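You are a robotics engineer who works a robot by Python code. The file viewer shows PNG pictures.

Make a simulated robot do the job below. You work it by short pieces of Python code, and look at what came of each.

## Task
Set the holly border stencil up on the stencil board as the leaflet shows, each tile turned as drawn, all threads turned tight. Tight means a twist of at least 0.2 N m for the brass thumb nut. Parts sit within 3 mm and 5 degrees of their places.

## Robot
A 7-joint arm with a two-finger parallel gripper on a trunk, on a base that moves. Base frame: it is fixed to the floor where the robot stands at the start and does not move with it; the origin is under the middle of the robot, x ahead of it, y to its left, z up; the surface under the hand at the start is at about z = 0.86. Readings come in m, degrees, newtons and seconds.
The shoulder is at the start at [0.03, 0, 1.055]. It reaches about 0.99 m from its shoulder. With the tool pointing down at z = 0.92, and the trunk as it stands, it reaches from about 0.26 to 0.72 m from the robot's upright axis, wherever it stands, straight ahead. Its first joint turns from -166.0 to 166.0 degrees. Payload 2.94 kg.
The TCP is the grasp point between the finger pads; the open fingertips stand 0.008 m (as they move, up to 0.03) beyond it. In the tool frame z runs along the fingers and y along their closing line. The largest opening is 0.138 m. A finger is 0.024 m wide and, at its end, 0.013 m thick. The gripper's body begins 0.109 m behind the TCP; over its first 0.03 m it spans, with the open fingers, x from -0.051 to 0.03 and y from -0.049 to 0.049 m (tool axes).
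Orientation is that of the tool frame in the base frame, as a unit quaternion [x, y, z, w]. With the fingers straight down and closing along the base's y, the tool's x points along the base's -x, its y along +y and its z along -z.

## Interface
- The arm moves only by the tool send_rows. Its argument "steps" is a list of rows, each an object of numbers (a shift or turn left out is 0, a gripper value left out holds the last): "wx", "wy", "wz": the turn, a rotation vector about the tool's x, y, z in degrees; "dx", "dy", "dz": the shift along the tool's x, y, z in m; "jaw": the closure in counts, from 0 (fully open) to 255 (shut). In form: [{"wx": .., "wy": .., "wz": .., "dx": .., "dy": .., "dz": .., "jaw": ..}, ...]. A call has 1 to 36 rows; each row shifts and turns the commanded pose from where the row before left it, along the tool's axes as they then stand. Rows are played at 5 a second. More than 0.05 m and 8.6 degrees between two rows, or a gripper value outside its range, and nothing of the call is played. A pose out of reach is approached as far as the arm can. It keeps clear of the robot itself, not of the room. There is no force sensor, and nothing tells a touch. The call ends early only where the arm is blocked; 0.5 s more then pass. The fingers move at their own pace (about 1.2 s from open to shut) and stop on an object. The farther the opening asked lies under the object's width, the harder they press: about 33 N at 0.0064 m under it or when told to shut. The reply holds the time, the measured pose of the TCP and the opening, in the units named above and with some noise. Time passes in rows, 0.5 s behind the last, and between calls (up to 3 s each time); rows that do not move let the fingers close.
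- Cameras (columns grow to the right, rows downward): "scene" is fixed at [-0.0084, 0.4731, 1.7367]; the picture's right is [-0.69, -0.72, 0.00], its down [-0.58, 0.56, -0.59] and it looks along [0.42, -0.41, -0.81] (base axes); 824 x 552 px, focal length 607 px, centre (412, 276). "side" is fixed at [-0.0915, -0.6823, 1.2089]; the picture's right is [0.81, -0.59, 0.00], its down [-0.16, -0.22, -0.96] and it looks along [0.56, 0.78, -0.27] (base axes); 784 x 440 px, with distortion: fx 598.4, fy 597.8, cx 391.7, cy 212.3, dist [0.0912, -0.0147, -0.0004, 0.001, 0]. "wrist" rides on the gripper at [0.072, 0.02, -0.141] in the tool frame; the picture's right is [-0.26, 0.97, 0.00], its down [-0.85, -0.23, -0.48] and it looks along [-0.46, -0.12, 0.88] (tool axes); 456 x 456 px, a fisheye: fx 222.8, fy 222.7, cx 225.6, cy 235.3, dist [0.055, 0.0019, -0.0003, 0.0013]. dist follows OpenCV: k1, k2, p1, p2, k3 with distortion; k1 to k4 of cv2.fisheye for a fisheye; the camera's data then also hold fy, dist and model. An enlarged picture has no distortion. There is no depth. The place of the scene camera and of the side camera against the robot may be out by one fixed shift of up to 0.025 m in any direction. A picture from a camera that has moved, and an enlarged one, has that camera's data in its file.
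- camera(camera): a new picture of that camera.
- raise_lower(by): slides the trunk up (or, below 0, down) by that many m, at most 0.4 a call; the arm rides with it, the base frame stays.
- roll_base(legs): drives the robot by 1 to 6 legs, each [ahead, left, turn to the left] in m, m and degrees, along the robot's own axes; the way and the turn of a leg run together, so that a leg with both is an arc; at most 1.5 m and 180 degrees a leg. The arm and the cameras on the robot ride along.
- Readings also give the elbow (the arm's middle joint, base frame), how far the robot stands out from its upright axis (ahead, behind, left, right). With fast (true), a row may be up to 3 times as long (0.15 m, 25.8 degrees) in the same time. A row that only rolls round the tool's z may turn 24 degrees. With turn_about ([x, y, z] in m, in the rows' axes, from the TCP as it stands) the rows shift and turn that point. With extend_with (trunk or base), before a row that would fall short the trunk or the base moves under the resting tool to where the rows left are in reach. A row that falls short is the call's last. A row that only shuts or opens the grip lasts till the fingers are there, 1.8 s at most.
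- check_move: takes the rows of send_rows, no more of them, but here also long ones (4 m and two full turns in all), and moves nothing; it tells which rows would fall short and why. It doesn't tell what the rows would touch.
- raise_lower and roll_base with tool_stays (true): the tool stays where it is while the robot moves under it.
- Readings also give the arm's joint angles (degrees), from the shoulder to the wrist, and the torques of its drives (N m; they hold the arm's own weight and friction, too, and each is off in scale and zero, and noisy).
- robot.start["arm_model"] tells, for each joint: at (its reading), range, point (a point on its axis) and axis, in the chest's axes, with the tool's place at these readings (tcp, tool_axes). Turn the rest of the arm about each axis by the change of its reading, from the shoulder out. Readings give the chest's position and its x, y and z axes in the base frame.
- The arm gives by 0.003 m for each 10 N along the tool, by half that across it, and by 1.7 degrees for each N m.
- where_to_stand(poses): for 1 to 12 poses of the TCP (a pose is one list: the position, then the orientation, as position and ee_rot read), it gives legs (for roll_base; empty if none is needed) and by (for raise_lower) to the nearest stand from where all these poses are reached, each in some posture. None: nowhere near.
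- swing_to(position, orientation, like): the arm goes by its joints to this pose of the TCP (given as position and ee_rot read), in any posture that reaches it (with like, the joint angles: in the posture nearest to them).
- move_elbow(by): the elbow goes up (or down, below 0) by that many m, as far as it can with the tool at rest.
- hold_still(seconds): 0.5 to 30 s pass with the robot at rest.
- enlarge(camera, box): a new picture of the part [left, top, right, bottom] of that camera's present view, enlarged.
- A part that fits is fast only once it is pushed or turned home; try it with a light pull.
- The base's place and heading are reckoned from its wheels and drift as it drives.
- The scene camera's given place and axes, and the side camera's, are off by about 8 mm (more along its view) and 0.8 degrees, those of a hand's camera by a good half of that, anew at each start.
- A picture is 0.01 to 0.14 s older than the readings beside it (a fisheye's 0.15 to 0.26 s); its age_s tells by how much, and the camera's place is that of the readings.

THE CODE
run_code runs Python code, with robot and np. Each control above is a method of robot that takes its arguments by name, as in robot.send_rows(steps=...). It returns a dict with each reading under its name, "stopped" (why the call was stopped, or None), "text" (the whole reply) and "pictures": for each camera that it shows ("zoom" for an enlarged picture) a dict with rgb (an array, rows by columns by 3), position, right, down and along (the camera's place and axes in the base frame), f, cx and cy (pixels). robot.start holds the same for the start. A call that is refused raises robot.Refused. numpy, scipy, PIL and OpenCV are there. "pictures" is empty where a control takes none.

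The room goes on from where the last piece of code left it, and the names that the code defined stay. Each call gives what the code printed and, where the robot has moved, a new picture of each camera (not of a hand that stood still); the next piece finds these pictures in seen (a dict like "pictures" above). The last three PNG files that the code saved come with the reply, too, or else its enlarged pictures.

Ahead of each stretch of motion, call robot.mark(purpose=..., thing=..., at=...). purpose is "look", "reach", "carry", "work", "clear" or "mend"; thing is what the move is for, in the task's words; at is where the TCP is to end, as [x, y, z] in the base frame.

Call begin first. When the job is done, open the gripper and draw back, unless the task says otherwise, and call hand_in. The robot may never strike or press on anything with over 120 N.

Request:
begin()

```text
The code runs in /workdir/runs/start0.
time: 0.0
position: [0.4279, 0.0551, 1.1646]
ee_rot: [0.0, 1.0, 0.0, 0.0]
finger_gap: 0.1379
joint angles: [7.9, 2.9, 16.7, 89.0, -0.8, 88.1, 8.8]
joint torques: [0.38, -9.42, 0.31, -8.11, 0.06, -0.03, -0.06]
elbow: [0.0822, 0.0007, 1.4119]
trunk travel left (down, up): [-0.275, 0.179]
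robot x, y, heading: [-0.001, -0.0012, -0.2]
stands out: [0.48, 0.283, 0.283, 0.283]
chest position: [-0.0007, 0.0006, 1.0542]
chest axes: [[1.0, 0.0, 0.0], [0.0, 1.0, 0.0], [0.0, 0.0, 1.0]]
at 0 s; pictures: scene, wrist, side
```

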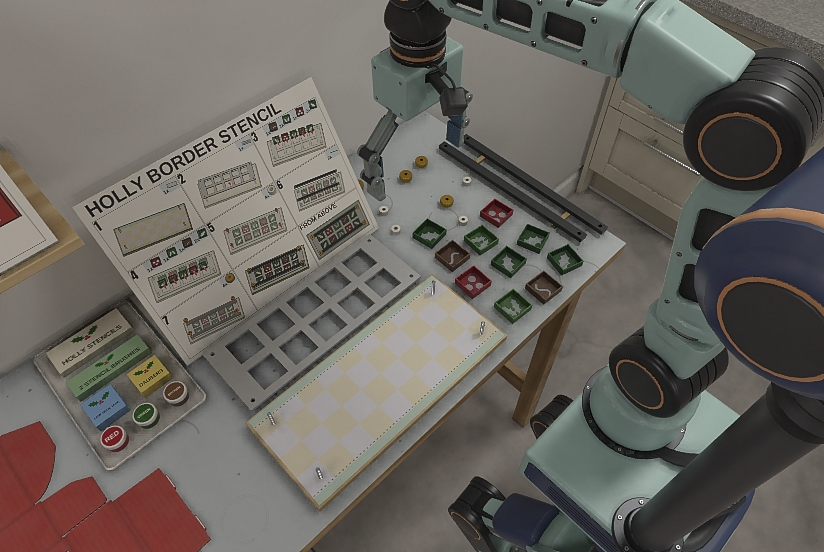

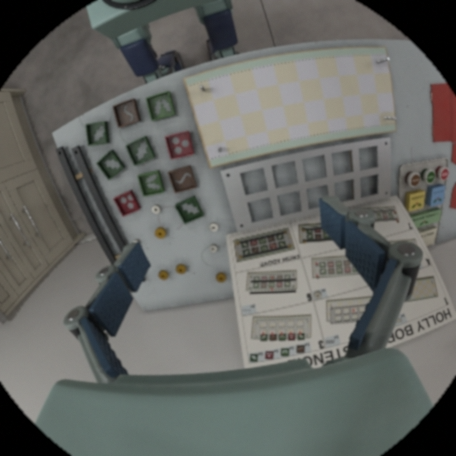

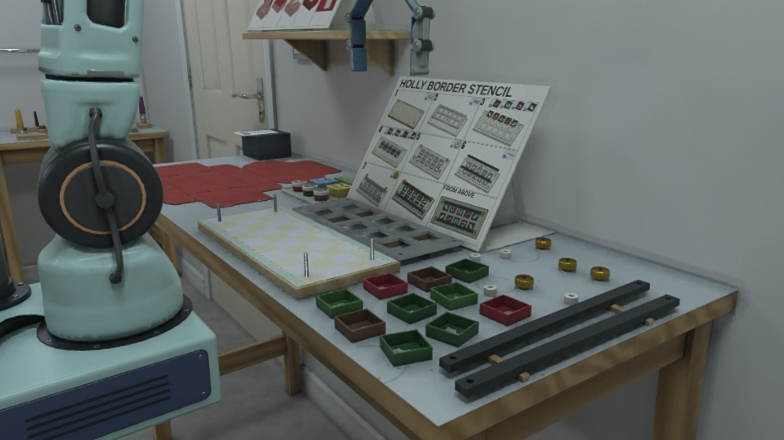

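```python
from PIL import Image
import cv2, json
print(robot.start.keys())
for k,v in robot.start.items():
    if k!='pictures': print(k, v)
for k,v in robot.start['pictures'].items():
    print(k,{a:b for a,b in v.items() if a!='rgb'})
def sv(p,name):
    Image.fromarray(np.asarray(p['rgb']).astype(np.uint8)).save(name)
r=robot.enlarge(camera='scene',box=[60,60,400,380])
z=r['pictures']['zoom']; print({a:b for a,b in z.items() if a!='rgb'}, z['rgb'].shape)
print(r['text'])
```

```text
dict_keys(['stopped', 'text', 'time', 'position', 'ee_rot', 'finger_gap', 'joint angles', 'joint torques', 'elbow', 'trunk travel left (down, up)', 'robot x, y, heading', 'stands out', 'chest position', 'chest axes', 'pictures', 'arm_model'])
stopped None
text time: 0.0
position: [0.4279, 0.0551, 1.1646]
ee_rot: [0.0, 1.0, 0.0, 0.0]
finger_gap: 0.1379
joint angles: [7.9, 2.9, 16.7, 89.0, -0.8, 88.1, 8.8]
joint torques: [0.38, -9.42, 0.31, -8.11, 0.06, -0.03, -0.06]
elbow: [0.0822, 0.0007, 1.4119]
trunk travel left (down, up): [-0.275, 0.179]
robot x, y, heading: [-0.001, -0.0012, -0.2]
stands out: [0.48, 0.283, 0.283, 0.283]
chest position: [-0.0007, 0.0006, 1.0542]
chest axes: [[1.0, 0.0, 0.0], [0.0, 1.0, 0.0], [0.0, 0.0, 1.0]]
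time 0.0
position [0.4279, 0.0551, 1.1646]
ee_rot [0.0, 1.0, 0.0, 0.0]
finger_gap 0.1379
joint angles [7.9, 2.9, 16.7, 89.0, -0.8, 88.1, 8.8]
joint torques [0.38, -9.42, 0.31, -8.11, 0.06, -0.03, -0.06]
elbow [0.0822, 0.0007, 1.4119]
trunk travel left (down, up) [-0.275, 0.179]
robot x, y, heading [-0.001, -0.0012, -0.2]
stands out [0.48, 0.283, 0.283, 0.283]
chest position [-0.0007, 0.0006, 1.0542]
chest axes [[1.0, 0.0, 0.0], [0.0, 1.0, 0.0], [0.0, 0.0, 1.0]]
arm_model {'at': [7.93, 2.93, 16.75, 89.05, -0.85, 88.14, 8.82], 'range': [[-164.0, 164.0], [-84.0, 118.0], [-147.0, 147.0], [2.0, 147.0], [-164.0, 164.0], [-115.0, 115.0], [-172.0, 172.0]], 'point': [[0.03, 0.0, -0.14], [0.03, 0.0, 0.0], [0.0355, -0.0008, 0.1079], [0.082, 0.0027, 0.3579], [0.1938, 0.0196, 0.3884], [0.4288, 0.0561, 0.3807], [0.4288, 0.056, 0.3107]], 'axis': [[0.0, 0.0, -1.0], [0.1379, 0.9904, 0.0], [0.0506, -0.0071, 0.9987], [-0.1529, 0.9881, 0.0147], [0.9876, 0.1533, -0.0324], [-0.1534, 0.9882, 0.0], [0.0001, 0.0, -1.0]], 'slides': [False, False, False, False, False, False, False], 'tcp': [0.4289, 0.056, 0.1087], 'tool_axes': [[-1.0, 0.0, -0.0001], [0.0, 1.0, 0.0], [0.0001, 0.0, -1.0]]}
scene {'position': array([-0.0084,  0.4731,  1.7367]), 'right': array([-0.6913, -0.7225,  0.    ]), 'down': array([-0.5847,  0.5595, -0.5874]), 'along': array([ 0.4244, -0.4061, -0.8093]), 'f': 606.6, 'cx': 412.0, 'cy': 276.0, 'age_s': 0.138}
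wrist {'position': array([0.3578, 0.0757, 1.3051]), 'right': array([ 2.616e-01,  9.652e-01, -1.000e-04]), 'down': array([ 0.8488, -0.23  ,  0.4761]), 'along': array([ 0.4594, -0.1246, -0.8794]), 'f': 222.8, 'cx': 225.6, 'cy': 235.3, 'fy': 222.7, 'dist': array([ 0.055 ,  0.0019, -0.0003,  0.0013]), 'model': 'fisheye', 'age_s': 0.252}
side {'position': array([-0.0915, -0.6823,  1.2089]), 'right': array([ 0.8104, -0.5859,  0.    ]), 'down': array([-0.1583, -0.219 , -0.9628]), 'along': array([ 0.5641,  0.7802, -0.2702]), 'f': 598.4, 'cx': 391.7, 'cy': 212.3, 'fy': 597.8, 'dist': array([ 0.0912, -0.0147, -0.0004,  0.001 ,  0.    ]), 'model': 'radial', 'age_s': 0.14}
{'position': array([-0.0084,  0.4731,  1.7367]), 'right': array([-0.6913, -0.7225,  0.    ]), 'down': array([-0.5847,  0.5595, -0.5874]), 'along': array([ 0.4244, -0.4061, -0.8093]), 'f': 1046.3, 'cx': 710.7, 'cy': 372.6, 'age_s': 0.138} (552, 824, 3)
1.72 times; it has an f, cx and cy of its own
at 0 s; pictures: 002_zoom.png
```

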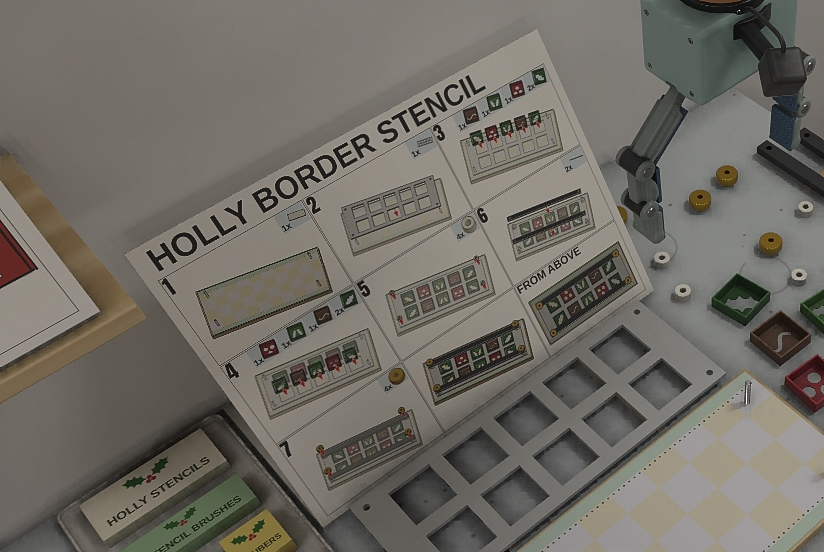

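```python
def zoom(cam,box,name=None):
    r=robot.enlarge(camera=cam,box=box)
    z=r['pictures']['zoom']
    if name: sv(z,name)
    return z
def cbox(cx,cy,k=6,W=824,H=552):
    return [cx-W/k/2,cy-H/k/2,cx+W/k/2,cy+H/k/2]
Z={}
Z['above']=zoom('scene',cbox(325,230),'above.png')
Z['s3']=zoom('scene',cbox(285,135),'s3.png')
Z['s4']=zoom('scene',cbox(190,265),'s4.png')
```

```text
at 0 s; pictures: above.png, s3.png, s4.png
```

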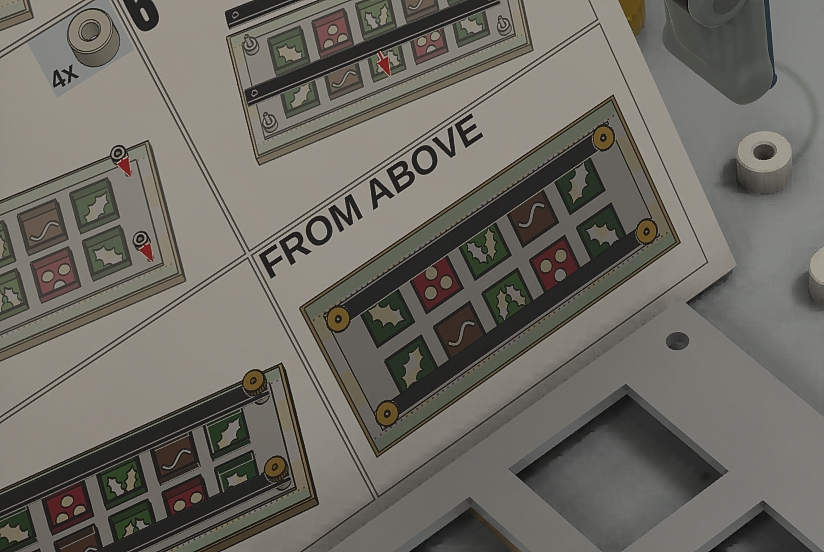

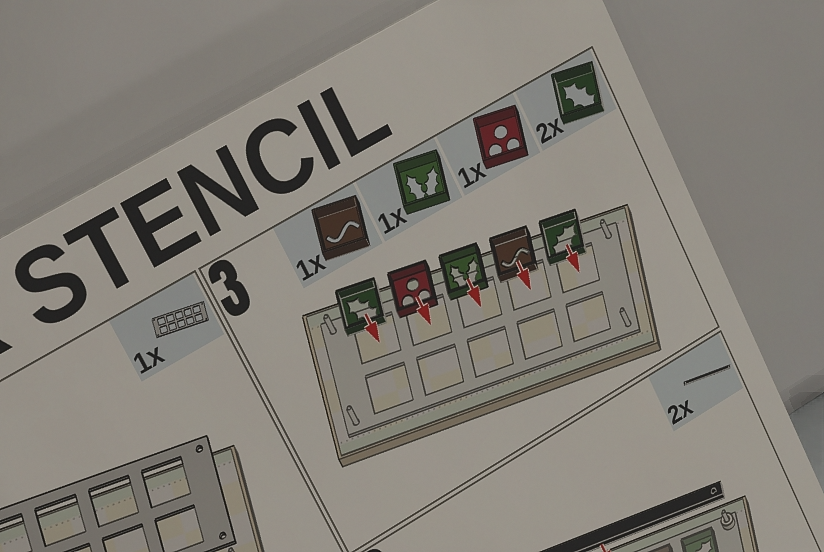

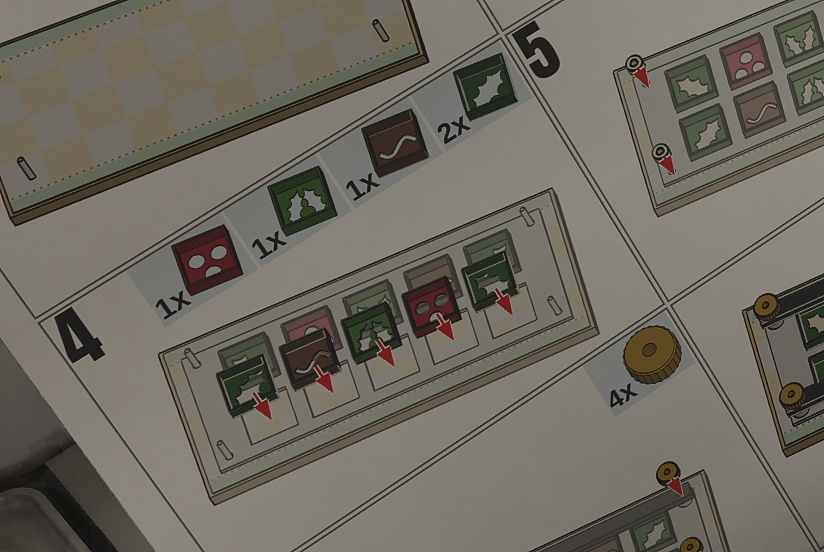

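```python
Z['s5']=zoom('scene',cbox(265,235),'s5.png')
Z['s2']=zoom('scene',cbox(190,200),'s2.png')
Z['s7']=zoom('scene',cbox(240,300),'s7.png')
```

```text
at 0 s; pictures: s5.png, s2.png, s7.png
```

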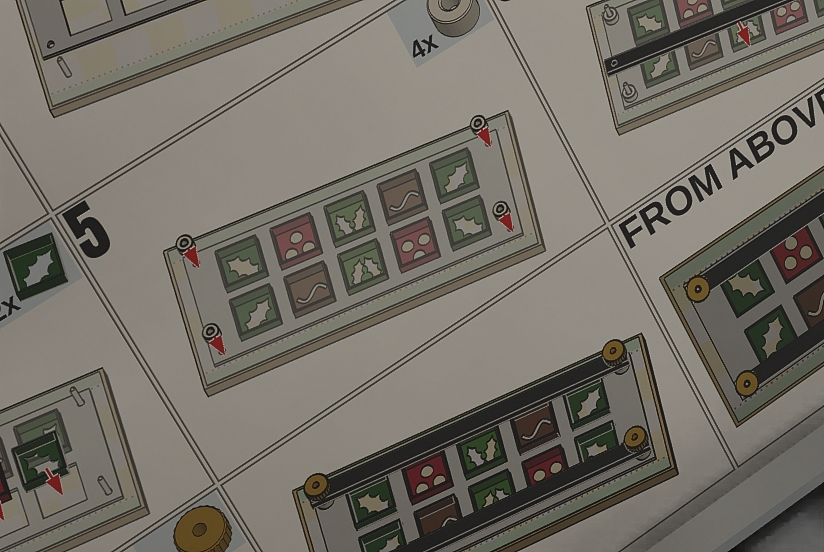

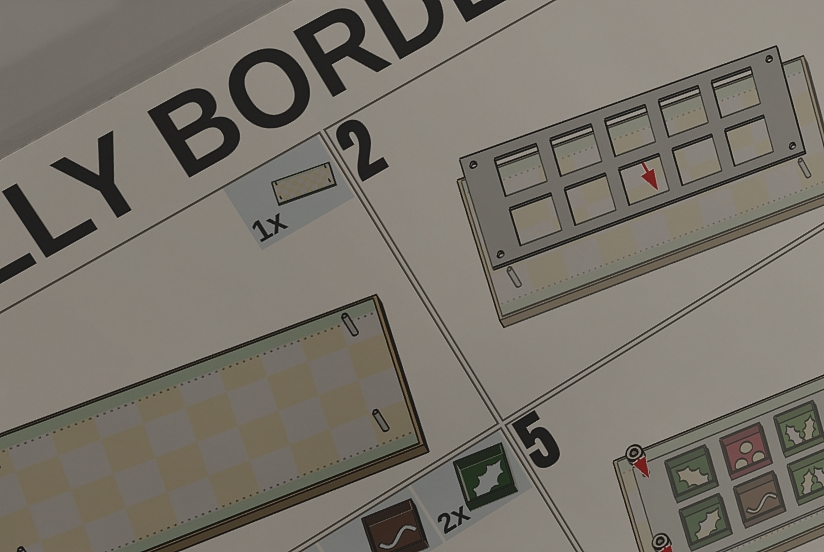

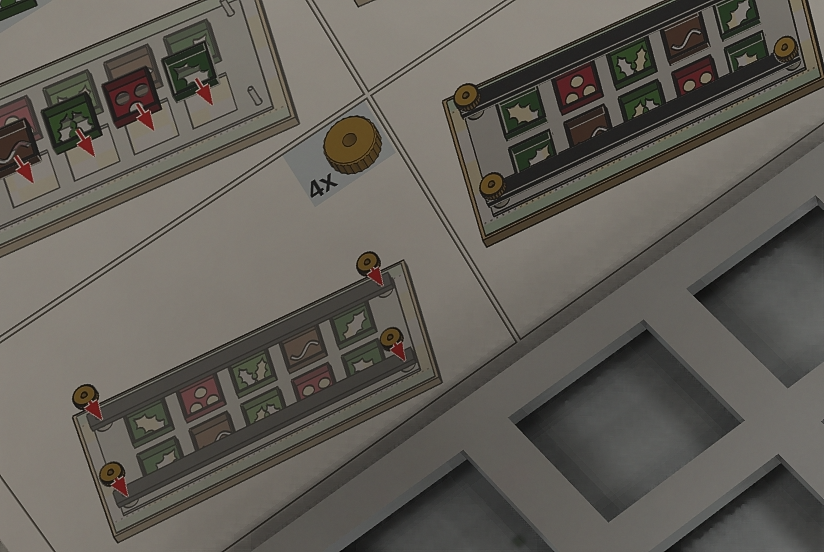

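```python
Z['s6']=zoom('scene',cbox(315,190),'s6.png')
Z['t1']=zoom('scene',cbox(500,255,4),'t1.png')
Z['n1']=zoom('scene',cbox(430,190,5),'n1.png')
```

```text
at 0 s; pictures: s6.png, t1.png, n1.png
```

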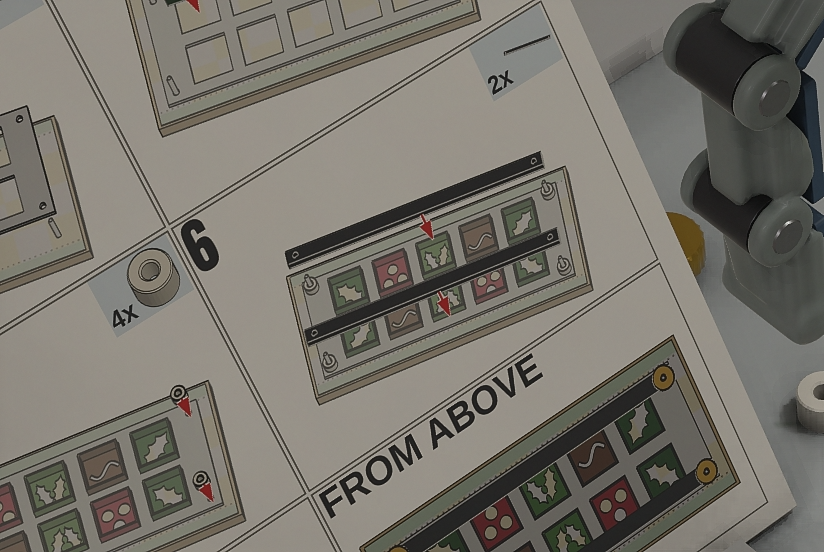

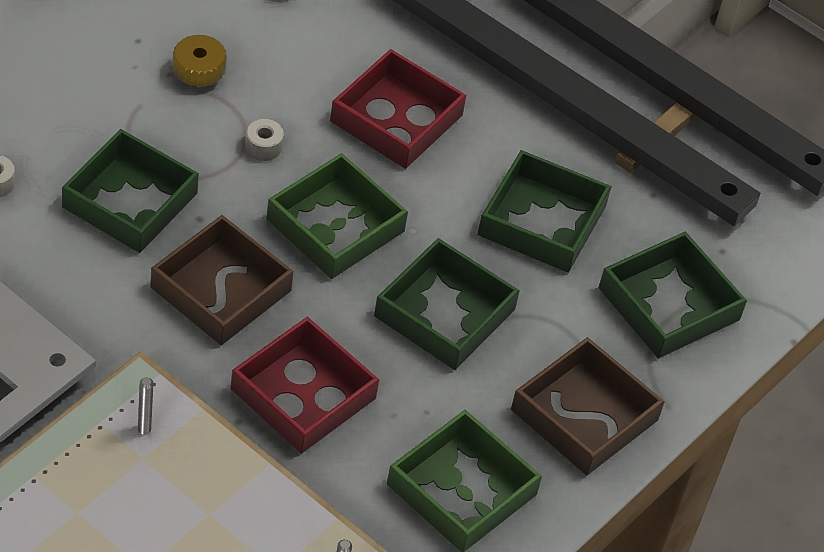

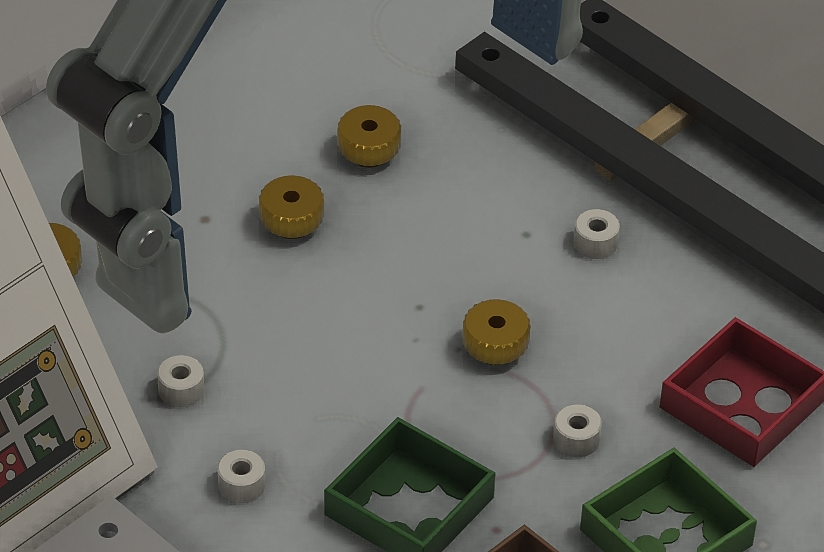

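```python
def sbox(cx,cy,k=6): return cbox(cx,cy,k,784,440)
Z['sd1']=zoom('side',sbox(340,260,5),'sd1.png')
Z['sd2']=zoom('side',sbox(440,240,5),'sd2.png')
Z['sd3']=zoom('side',sbox(255,220,5),'sd3.png')
print({a:b for a,b in Z['sd1'].items() if a!='rgb'})
```

```text
{'position': array([-0.0915, -0.6823,  1.2089]), 'right': array([ 0.8104, -0.5859,  0.    ]), 'down': array([-0.1583, -0.219 , -0.9628]), 'along': array([ 0.5641,  0.7802, -0.2702]), 'f': 3002.3, 'cx': 650.1, 'cy': -17.4, 'age_s': 0.14}
at 0 s; pictures: sd1.png, sd2.png, sd3.png
```

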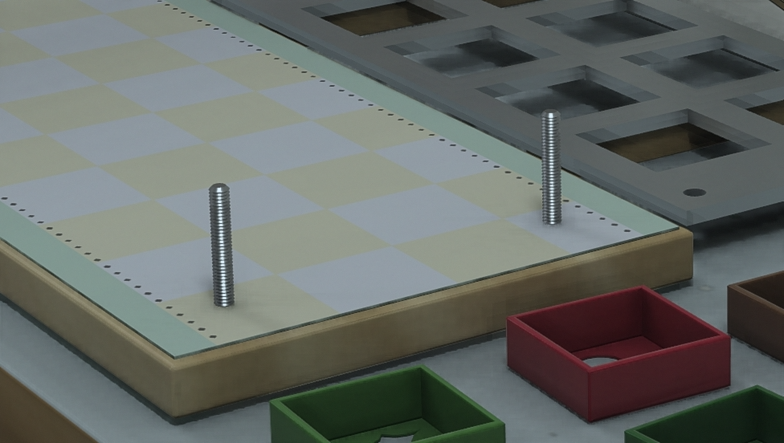

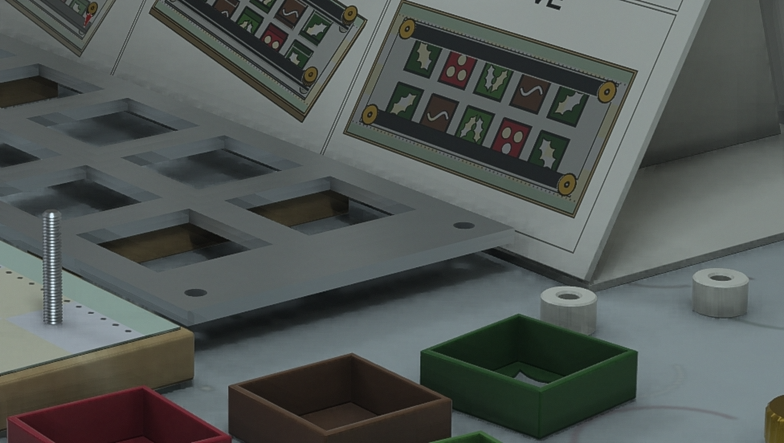

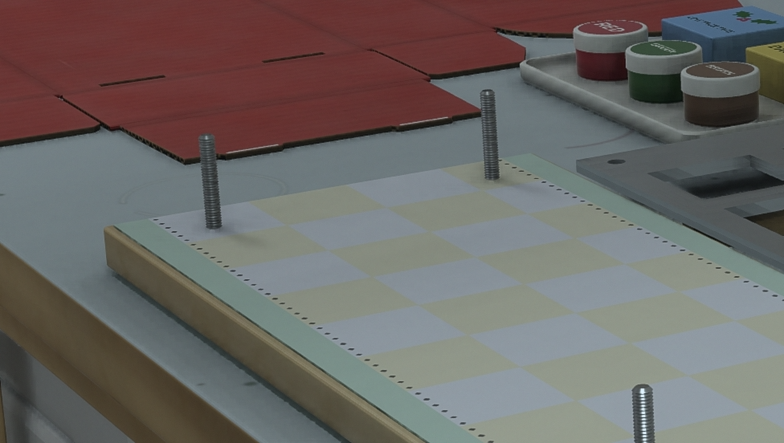

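```python
Z['sd4']=zoom('side',sbox(420,315,3.5),'sd4.png')
Z['sd5']=zoom('side',sbox(570,280,3.5),'sd5.png')
Z['sd6']=zoom('side',sbox(520,360,4),'sd6.png')
```

```text
at 0 s; pictures: sd4.png, sd5.png, sd6.png
```

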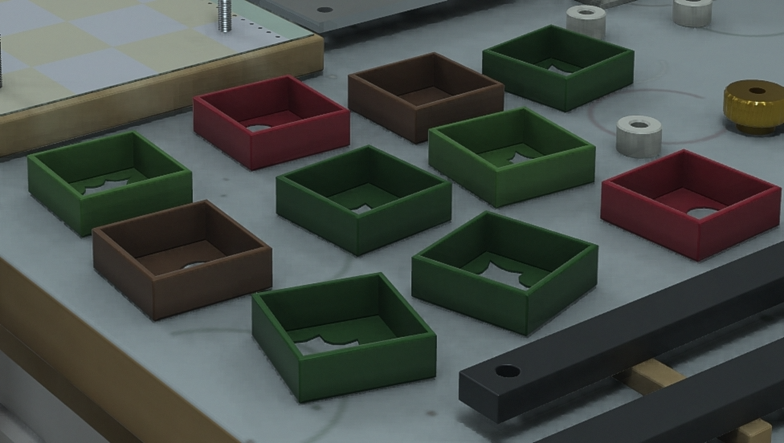

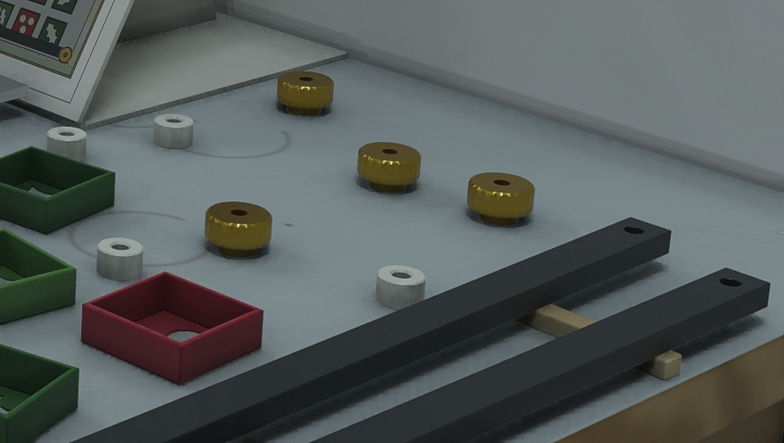

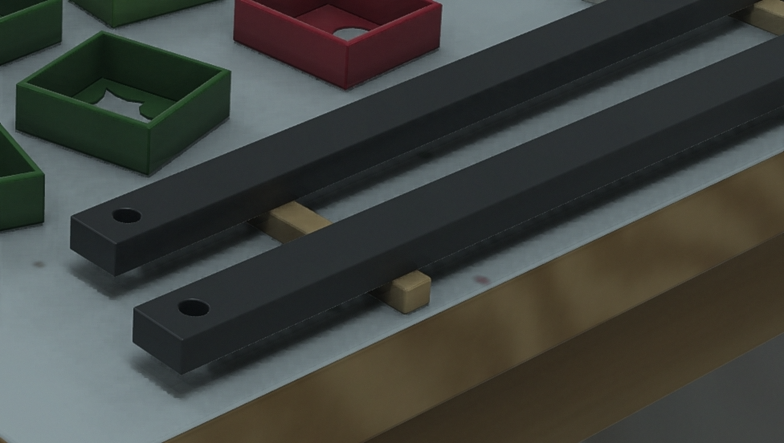

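```python
Z['b1']=zoom('scene',cbox(455,305),'b1.png')
Z['b2']=zoom('scene',cbox(295,455,4.5),'b2.png')
Z['f1']=zoom('scene',cbox(375,270),'f1.png')
```

```text
at 0 s; pictures: b1.png, b2.png, f1.png
```

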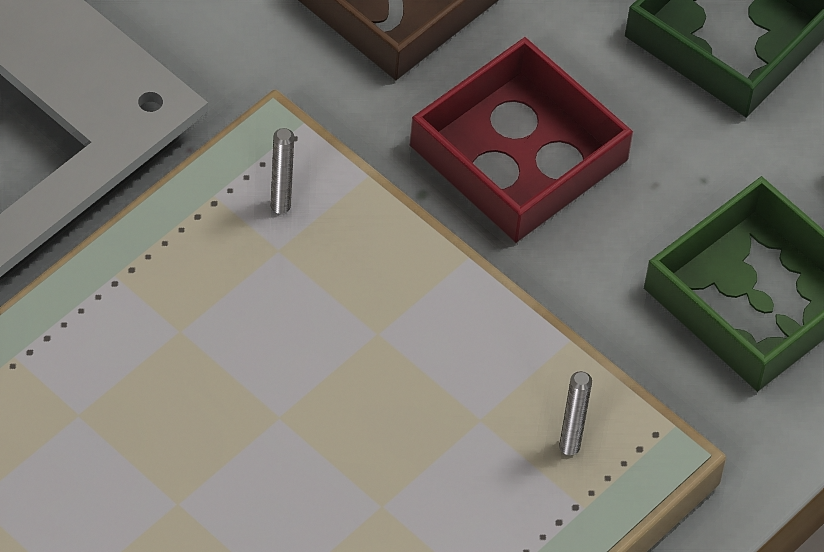

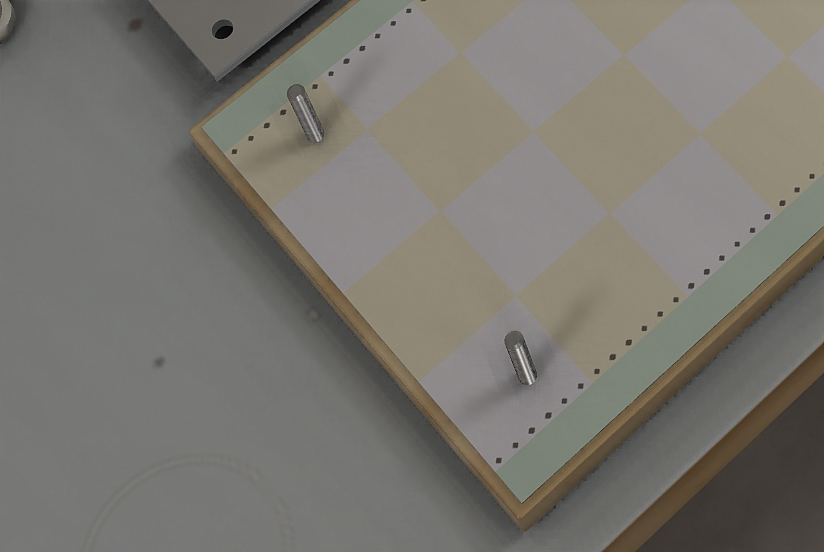

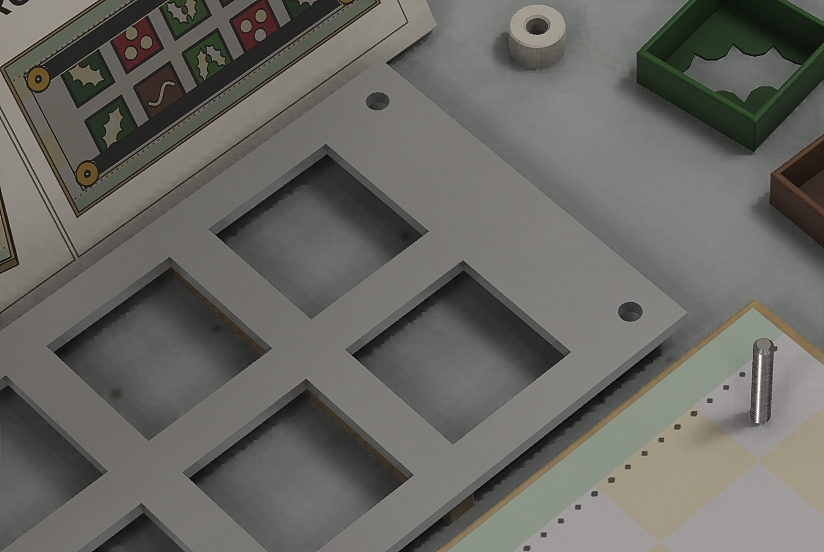

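```python
Z['f2']=zoom('scene',cbox(250,375),'f2.png')
Z['r1']=zoom('scene',cbox(570,225),'r1.png')
Z['w1']=zoom('wrist',[40,70,260,290],'w1.png')
print({a:b for a,b in Z['w1'].items() if a!='rgb'},Z['w1']['rgb'].shape)
```

```text
{'position': array([0.3578, 0.0757, 1.3051]), 'right': array([ 2.616e-01,  9.652e-01, -1.000e-04]), 'down': array([ 0.8488, -0.23  ,  0.4761]), 'along': array([ 0.4594, -0.1246, -0.8794]), 'f': 307.9, 'cx': 399.0, 'cy': 357.4, 'age_s': 0.252} (456, 456, 3)
at 0 s; pictures: f2.png, r1.png, w1.png
```

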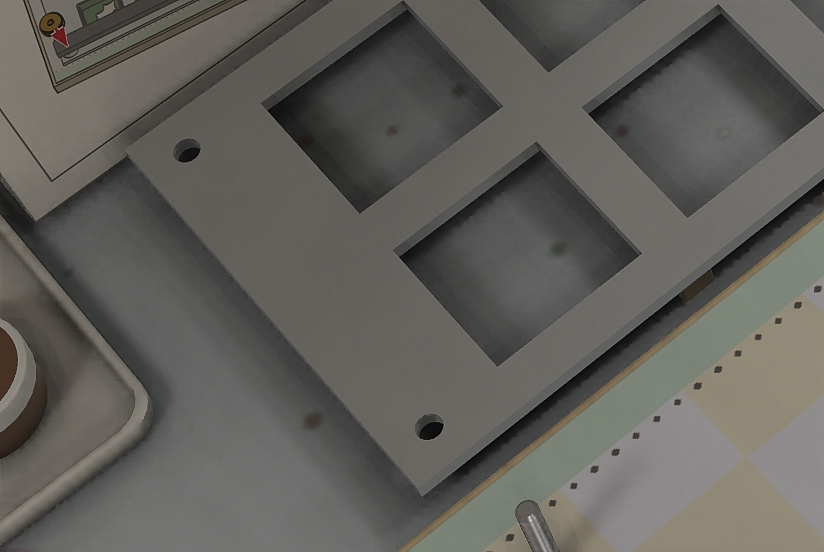

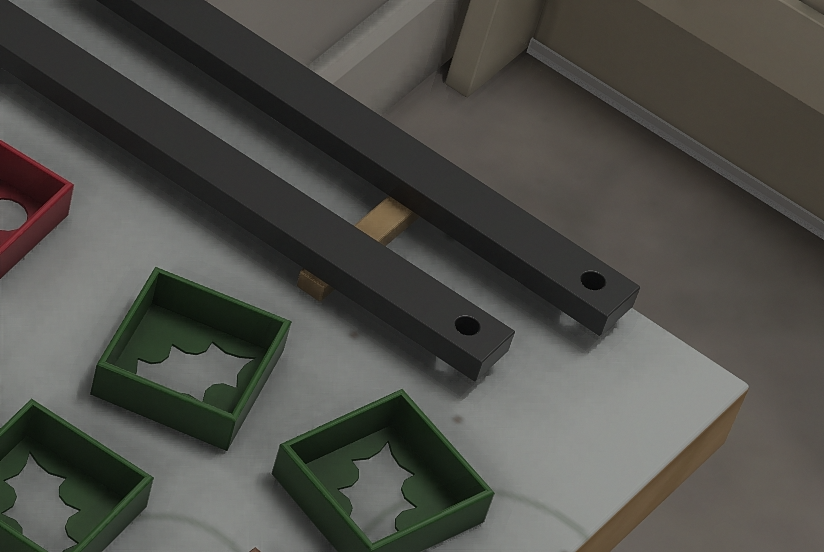

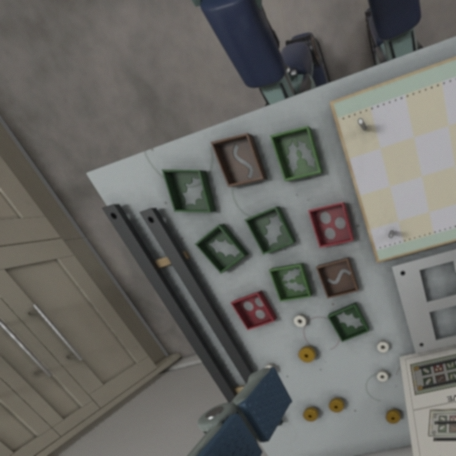

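```python
from scipy.spatial.transform import Rotation as Rot
from scipy.optimize import least_squares
np.set_printoptions(precision=4,suppress=True,linewidth=160)
def camR(p):
    R=np.array([p['right'],p['down'],p['along']],float).T
    u,s,vt=np.linalg.svd(R); return u@vt
def ray0(p,uv):
    d=np.array([(uv[0]-p['cx'])/p['f'],(uv[1]-p['cy'])/p['f'],1.0])
    d=camR(p)@d
    return np.array(p['position'],float),d/np.linalg.norm(d)
def tri(rays):
    A=np.zeros((3,3));b=np.zeros(3)
    for o,d in rays:
        M=np.eye(3)-np.outer(d,d);A+=M;b+=M@o
    X=np.linalg.solve(A,b)
    return X,[np.linalg.norm(np.cross(X-o,d)) for o,d in rays]
pts={
'sFR':[('b1',(283.5,135)),('sd1',(550.5,112))],
'sNR':[('b1',(581.5,379)),('sd1',(219,186))],
'sFL':[('b2',(295.5,91)),('sd3',(487,91))],
'sNL':[('b2',(513.5,338.5)),('sd3',(206,136))],
'sFRb':[('b1',(280.5,210)),('sd1',(552,222))],
'sNRb':[('b1',(569,451)),('sd1',(224,303))],
'hNR':[('f1',(630,311.5)),('sd2',(196,293))],
'hFR':[('f1',(377.5,101)),('sd2',(463.5,225.5))],
'hNL':[('f2',(429,426.5)),('sd3',(616,161.5))],
'bar1n':[('r1',(467.5,325)),('sd6',(126.5,215.5))],
'bar2n':[('r1',(593,280)),('sd6',(194,307.5))],
'bar1f':[('n1',(490.5,54)),('sd5',(634,230.5))],
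'bar2f':[('n1',(600,17)),('sd5',(730.5,282.5))],
'nut1':[('n1',(496.5,322)),('sd5',(239,212.5))],
'nut2':[('n1',(291,196.5)),('sd5',(389.5,152))],
'nut3':[('n1',(369.5,125)),('sd5',(502,183))],
'sp1':[('n1',(241,467.5)),('sd5',(67,134))],
'sp2':[('n1',(181,372)),('sd5',(174,121))],
'sp3':[('n1',(577.5,422)),('sd5',(120,247))],
'sp4':[('n1',(597,225)),('sd5',(401,275))],
}
for k,o in pts.items():
    X,e=tri([ray0(Z[a],uv) for a,uv in o]); print(k,X,np.round(e,4))
def rectify(img,quad,W,H,pad=20):
    dst=np.float32([[pad,pad],[W-pad,pad],[W-pad,H-pad],[pad,H-pad]])
    M=cv2.getPerspectiveTransform(np.float32(quad),dst)
    return cv2.warpPerspective(np.asarray(img).astype(np.uint8),M,(W,H),flags=cv2.INTER_CUBIC)
def bright(im,g=1.6): return np.clip(im.astype(float)*g,0,255).astype(np.uint8)
a=rectify(Z['above']['rgb'],[(338,318),(603,137),(646,231),(386,413)],1400,520,70)
Z['sdA']=zoom('side',sbox(462,218,6))
b=Z['sdA']['rgb']
Image.fromarray(bright(a)).save('a.png'); Image.fromarray(bright(b)).save('b.png')
```

```text
sFR [0.3912 0.0432 0.9209] [0.0043 0.0043]
sNR [0.2794 0.0437 0.9214] [0.0026 0.0026]
sFL [0.3878 0.378  0.9239] [0.0042 0.0042]
sNL [0.2766 0.378  0.924 ] [0.0026 0.0026]
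sFRb [0.391  0.0434 0.8851] [0.0047 0.0047]
sNRb [0.2793 0.0441 0.8855] [0.003 0.003]
hNR [0.4453 0.0426 0.8832] [0.0049 0.0049]
hFR [0.557  0.0421 0.8831] [0.0063 0.0063]
hNL [0.4417 0.3781 0.8863] [0.0048 0.0048]
bar1n [ 0.3011 -0.2479  0.8808] [0.0029 0.0029]
bar2n [ 0.2854 -0.2913  0.8801] [0.0028 0.0028]
bar1f [ 0.6413 -0.2445  0.8809] [0.0078 0.0078]
bar2f [ 0.6258 -0.2946  0.8804] [0.0078 0.0078]
nut1 [ 0.5329 -0.1365  0.8802] [0.0064 0.0064]
nut2 [ 0.6386 -0.1274  0.88  ] [0.0075 0.0075]
nut3 [ 0.6467 -0.1793  0.8796] [0.0077 0.0077]
sp1 [ 0.5499 -0.0173  0.8761] [0.0064 0.0064]
sp2 [ 0.6016 -0.034   0.8759] [0.007 0.007]
sp3 [ 0.4782 -0.1244  0.8751] [0.0055 0.0055]
sp4 [ 0.5459 -0.2077  0.8742] [0.0066 0.0066]
at 0 s; pictures: a.png, b.png
```

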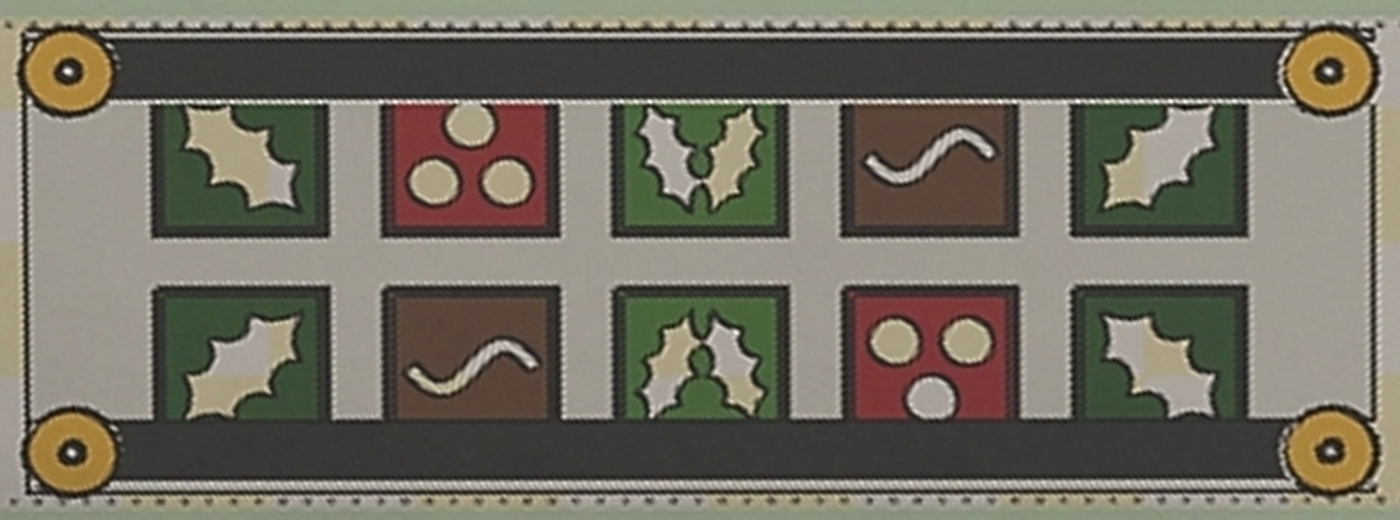

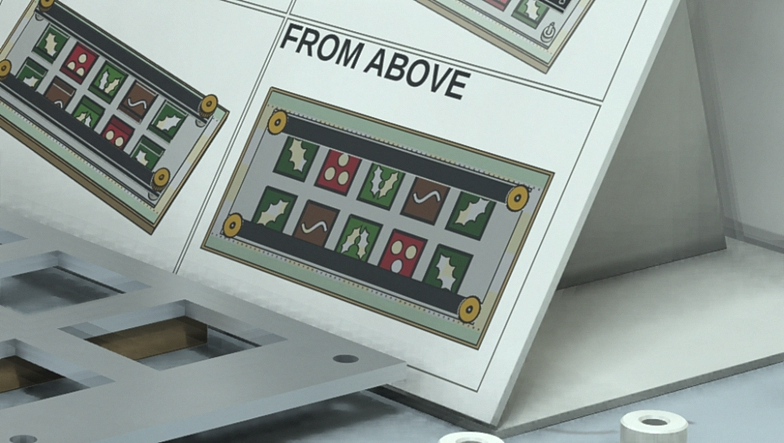

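```python
for i in range(4):
    r=robot.camera(camera='wrist')
    print({k:v for k,v in r.items() if k not in('pictures',)}, r['pictures']['wrist']['position'],r['pictures']['wrist']['right'])
Z['g1']=zoom('scene',cbox(415,125,3.2),'g1.png')
Z['g2']=zoom('side',sbox(392,42,5),'g2.png')
Z['w2']=zoom('wrist',[130,130,230,230],'w2.png')
```

```text
{'stopped': None, 'text': 'taken', 'taken': ''} [0.3578 0.0757 1.3051] [ 0.2616  0.9652 -0.0001]
{'stopped': None, 'text': 'taken', 'taken': ''} [0.3578 0.0757 1.3051] [ 0.2616  0.9652 -0.0001]
{'stopped': None, 'text': 'taken', 'taken': ''} [0.3578 0.0757 1.3051] [ 0.2616  0.9652 -0.0001]
{'stopped': None, 'text': 'taken', 'taken': ''} [0.3578 0.0757 1.3051] [ 0.2616  0.9652 -0.0001]
Traceback (most recent call last):
  File "code10", line 6, in <module>
    Z['g2']=zoom('side',sbox(392,42,5),'g2.png')
            ~~~~^^^^^^^^^^^^^^^^^^^^^^^^^^^^^^^^
  File "code2", line 3, in zoom
    r=robot.enlarge(camera=cam,box=box)
Refused: -2.0 is not a number from 0 to 440
at 0 s; pictures: g1.png
```

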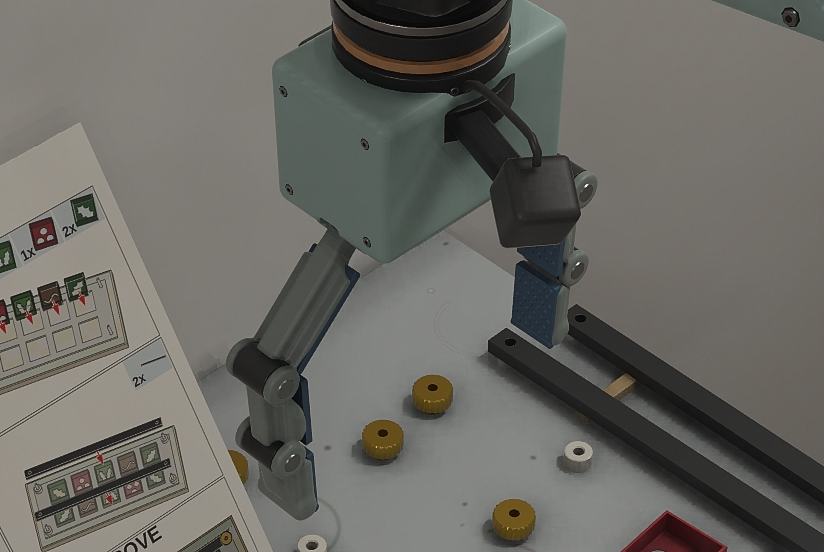

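```python
SZ={'scene':(824,552),'side':(784,440),'wrist':(456,456)}
def zc(cam,cx,cy,k=6,name=None):
    W,H=SZ[cam]; w,h=W/k,H/k
    l=min(max(cx-w/2,0),W-w); t=min(max(cy-h/2,0),H-h)
    return zoom(cam,[float(l),float(t),float(l+w),float(t+h)],name)
Z['g2']=zc('side',392,42,5,'g2.png')
Z['g3']=zc('scene',420,155,5,'g3.png')
Z['w2']=zc('wrist',180,180,4,'w2.png')
```

```text
at 0 s; pictures: g2.png, g3.png, w2.png
```

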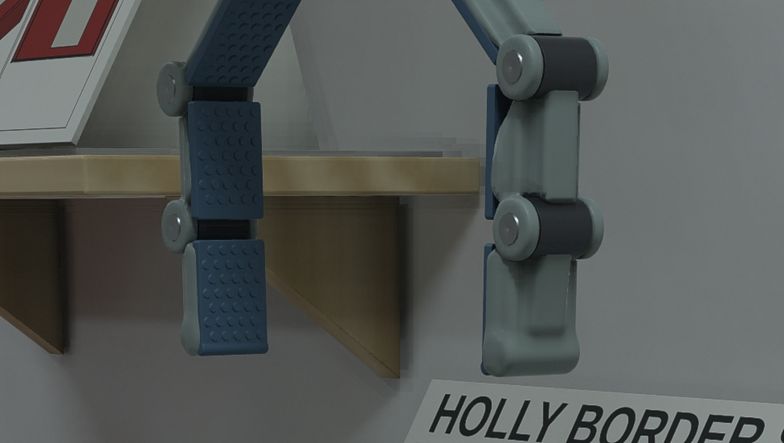

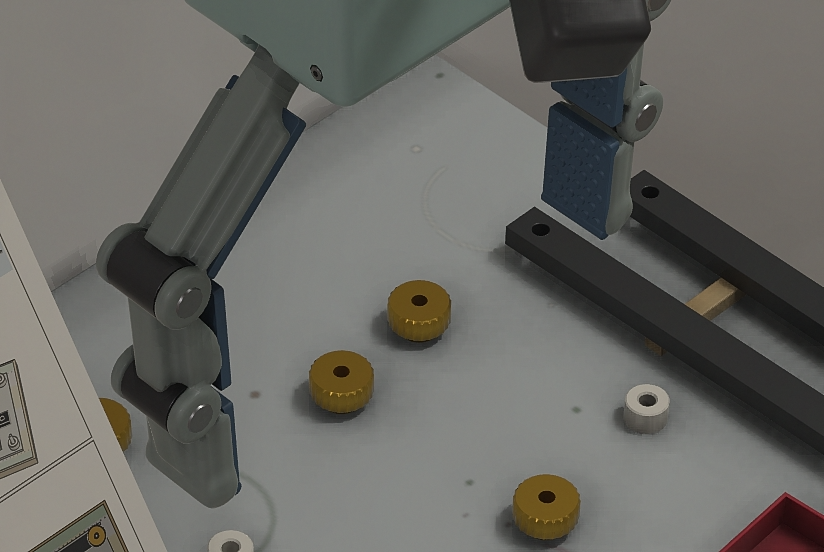

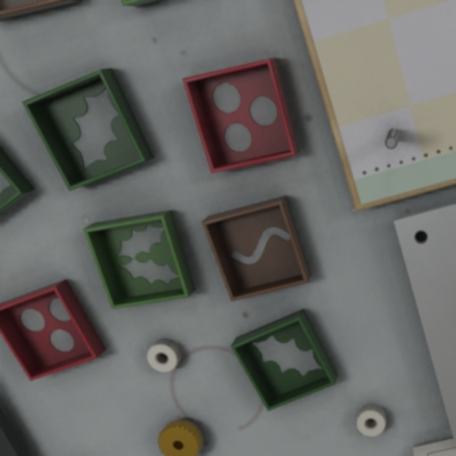

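```python
ST=robot.start['pictures']
RT0=Rot.from_quat([0,1,0,0]).as_matrix()
# nominal hand camera mount
Rm=RT0.T@camR(ST['wrist']); tm=np.array([0.072,0.02,-0.141])
CAL={'scene':np.zeros(6),'side':np.zeros(6),'wrist':np.zeros(6)}
def campose(cam,p,cal=None):
    c=(cal or CAL)[cam]
    R=camR(p); o=np.array(p['position'],float)
    return R@Rot.from_rotvec(c[:3]).as_matrix(), o+R@c[3:]
def proj(cam,p,X,cal=None):
    R,o=campose(cam,p,cal); Y=(np.asarray(X,float)-o)@R
    return np.stack([p['f']*Y[...,0]/Y[...,2]+p['cx'],p['f']*Y[...,1]/Y[...,2]+p['cy']],-1)
def native(cam,p,X):
    R,o=campose(cam,p); Y=(np.asarray(X,float)-o)@R
    a,b=Y[0]/Y[2],Y[1]/Y[2]; s=ST[cam]
    if cam=='wrist':
        r=np.hypot(a,b); th=np.arctan2(np.hypot(Y[0],Y[1]),Y[2]); k=s['dist']
        td=th*(1+k[0]*th**2+k[1]*th**4+k[2]*th**6+k[3]*th**8); a,b=a*td/r,b*td/r
    elif cam=='side':
        k=s['dist']; r2=a*a+b*b; m=1+k[0]*r2+k[1]*r2*r2; a,b=a*m,b*m
    return s['f']*a+s['cx'], s.get('fy',s['f'])*b+s['cy']
WP=[ST['wrist']]
def look(cam,X,k=6,name=None):
    u,v=native(cam,WP[0] if cam=='wrist' else ST[cam],X)
    z=zc(cam,u,v,k,name); z['cam']=cam; return z
def ray(cam,p,uv):
    R,o=campose(cam,p); d=R@np.array([(uv[0]-p['cx'])/p['f'],(uv[1]-p['cy'])/p['f'],1.0]); return o,d/np.linalg.norm(d)
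def onz(cam,p,uv,z):
    o,d=ray(cam,p,uv); return o+d*(z-o[2])/d[2]
def crop(z,uv,r=20,s=5,g=1.3,marks=(),label=None):
    u0,v0=int(round(uv[0]))-r,int(round(uv[1]))-r
    M=np.float32([[s,0,-u0*s+(s-1)/2],[0,s,-v0*s+(s-1)/2]])
    im=cv2.warpAffine(bright(np.asarray(z['rgb']),g),M,(2*r*s,2*r*s),flags=cv2.INTER_CUBIC)
    for m in marks:
        q=(int(round(((m[0]-u0)*s+(s-1)/2)*16)),int(round(((m[1]-v0)*s+(s-1)/2)*16)))
        cv2.circle(im,q,32,(255,0,255),-1,cv2.LINE_AA,4)
    if label: cv2.putText(im,label,(2,12),cv2.FONT_HERSHEY_SIMPLEX,0.42,(255,255,0),1,cv2.LINE_AA)
    return im
def sheet(ims,n,name):
    h=max(i.shape[0] for i in ims);w=max(i.shape[1] for i in ims)
    S=np.zeros((h*((len(ims)+n-1)//n),w*n,3),np.uint8)
    for j,i in enumerate(ims): S[j//n*h:j//n*h+i.shape[0],j%n*w:j%n*w+i.shape[1]]=i
    Image.fromarray(S).save(name)
for k in Z: Z[k]['cam']='wrist' if k[0]=='w' else ('side' if k.startswith('sd') or k=='g2' else 'scene')
P0={k:tri([ray0(Z[a],uv) for a,uv in o])[0] for k,o in pts.items()}
ims=[]
for k in ['sFR','sNR','sFL','sNL','hNR','hFR','hNL','bar1n','bar2n','nut1','nut2','nut3','sp1','sp2','sp3']:
    z=look('wrist',P0[k]); Z['w_'+k]=z; uv=proj('wrist',z,P0[k])
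    ims.append(crop(z,uv,50,3,marks=[uv],label=k+' %d %d'%(int(round(uv[0]))-50,int(round(uv[1]))-50)))
sheet(ims,5,'a.png')
```

```text
at 0 s; pictures: a.png
```

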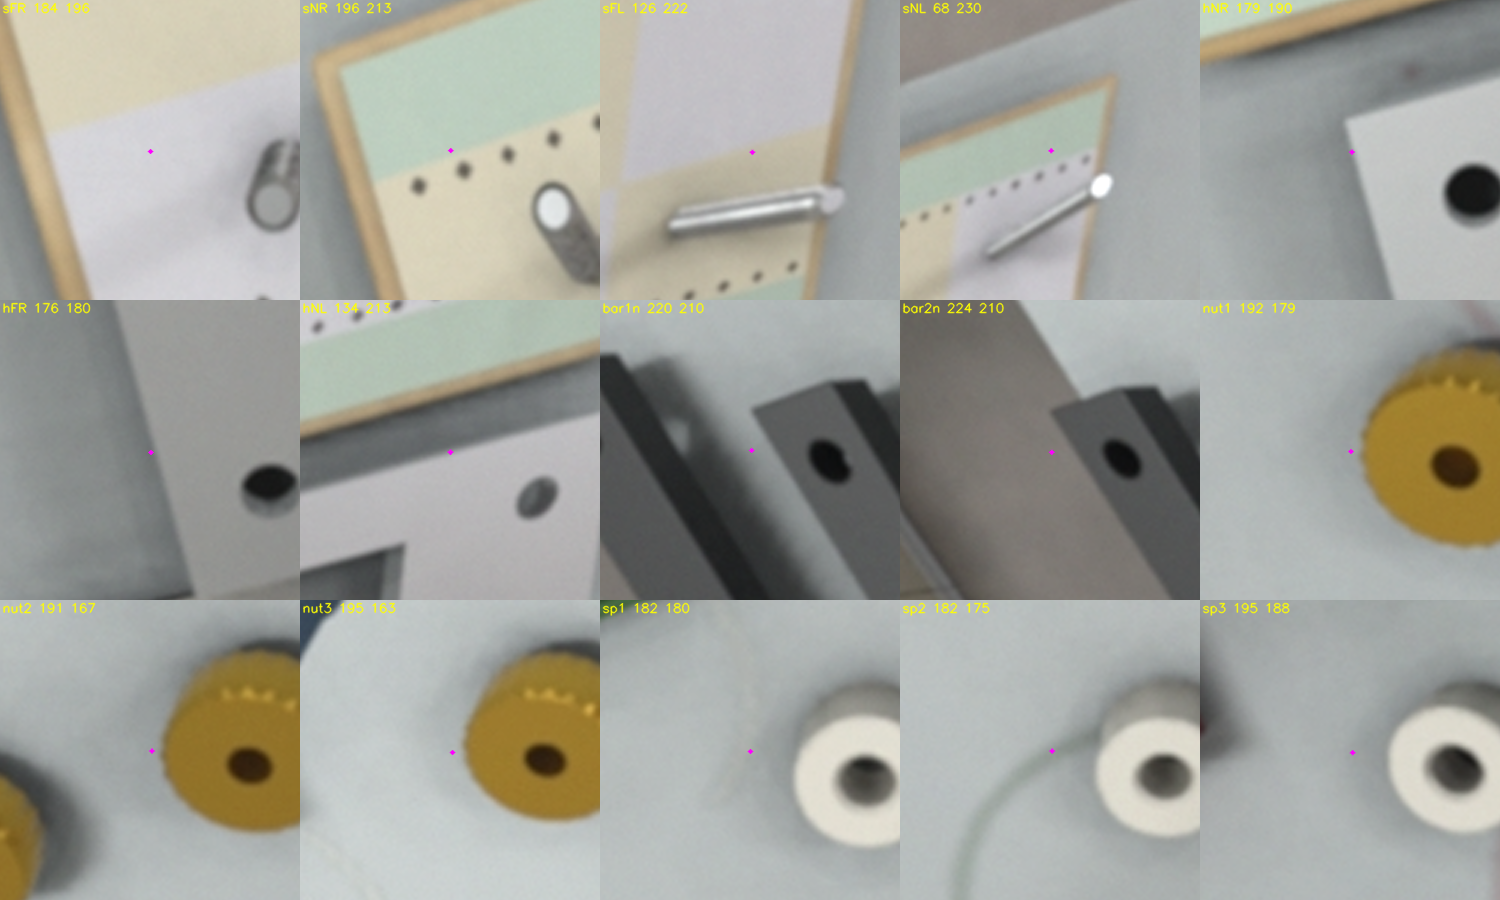

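```python
wr={'sFR':(273,203,184,196),'sNR':(253,209,196,213),'sFL':(232,198,126,222),'sNL':(201,185,68,230),'hNR':(274,195,179,190),'hFR':(269,191,176,180),'hNL':(237,198,134,213),'bar1n':(229,161,220,210),'bar2n':(222,158,224,210),'nut1':(255,167,192,179),'nut2':(250,165,191,167),'nut3':(245,160,195,163),'sp1':(266,181,182,180),'sp2':(264,176,182,175),'sp3':(254,169,195,188)}
ims=[]
for k,o in pts.items():
    for a,uv in o: ims.append(crop(Z[a],uv,18,5,g=1.6,marks=[uv],label=k+' '+a))
sheet(ims,8,'a.png')
ims=[crop(Z['g2'],(225,290),75,4,g=1.8,label='150 215'),crop(Z['g2'],(540,300),85,4,g=1.8,label='455 215'),crop(Z['g3'],(595,165),85,4,g=1.8,label='510 80'),crop(Z['g3'],(180,430),85,4,g=1.8,label='95 345')]
sheet(ims,2,'b.png')
```

```text
at 0 s; pictures: a.png, b.png
```

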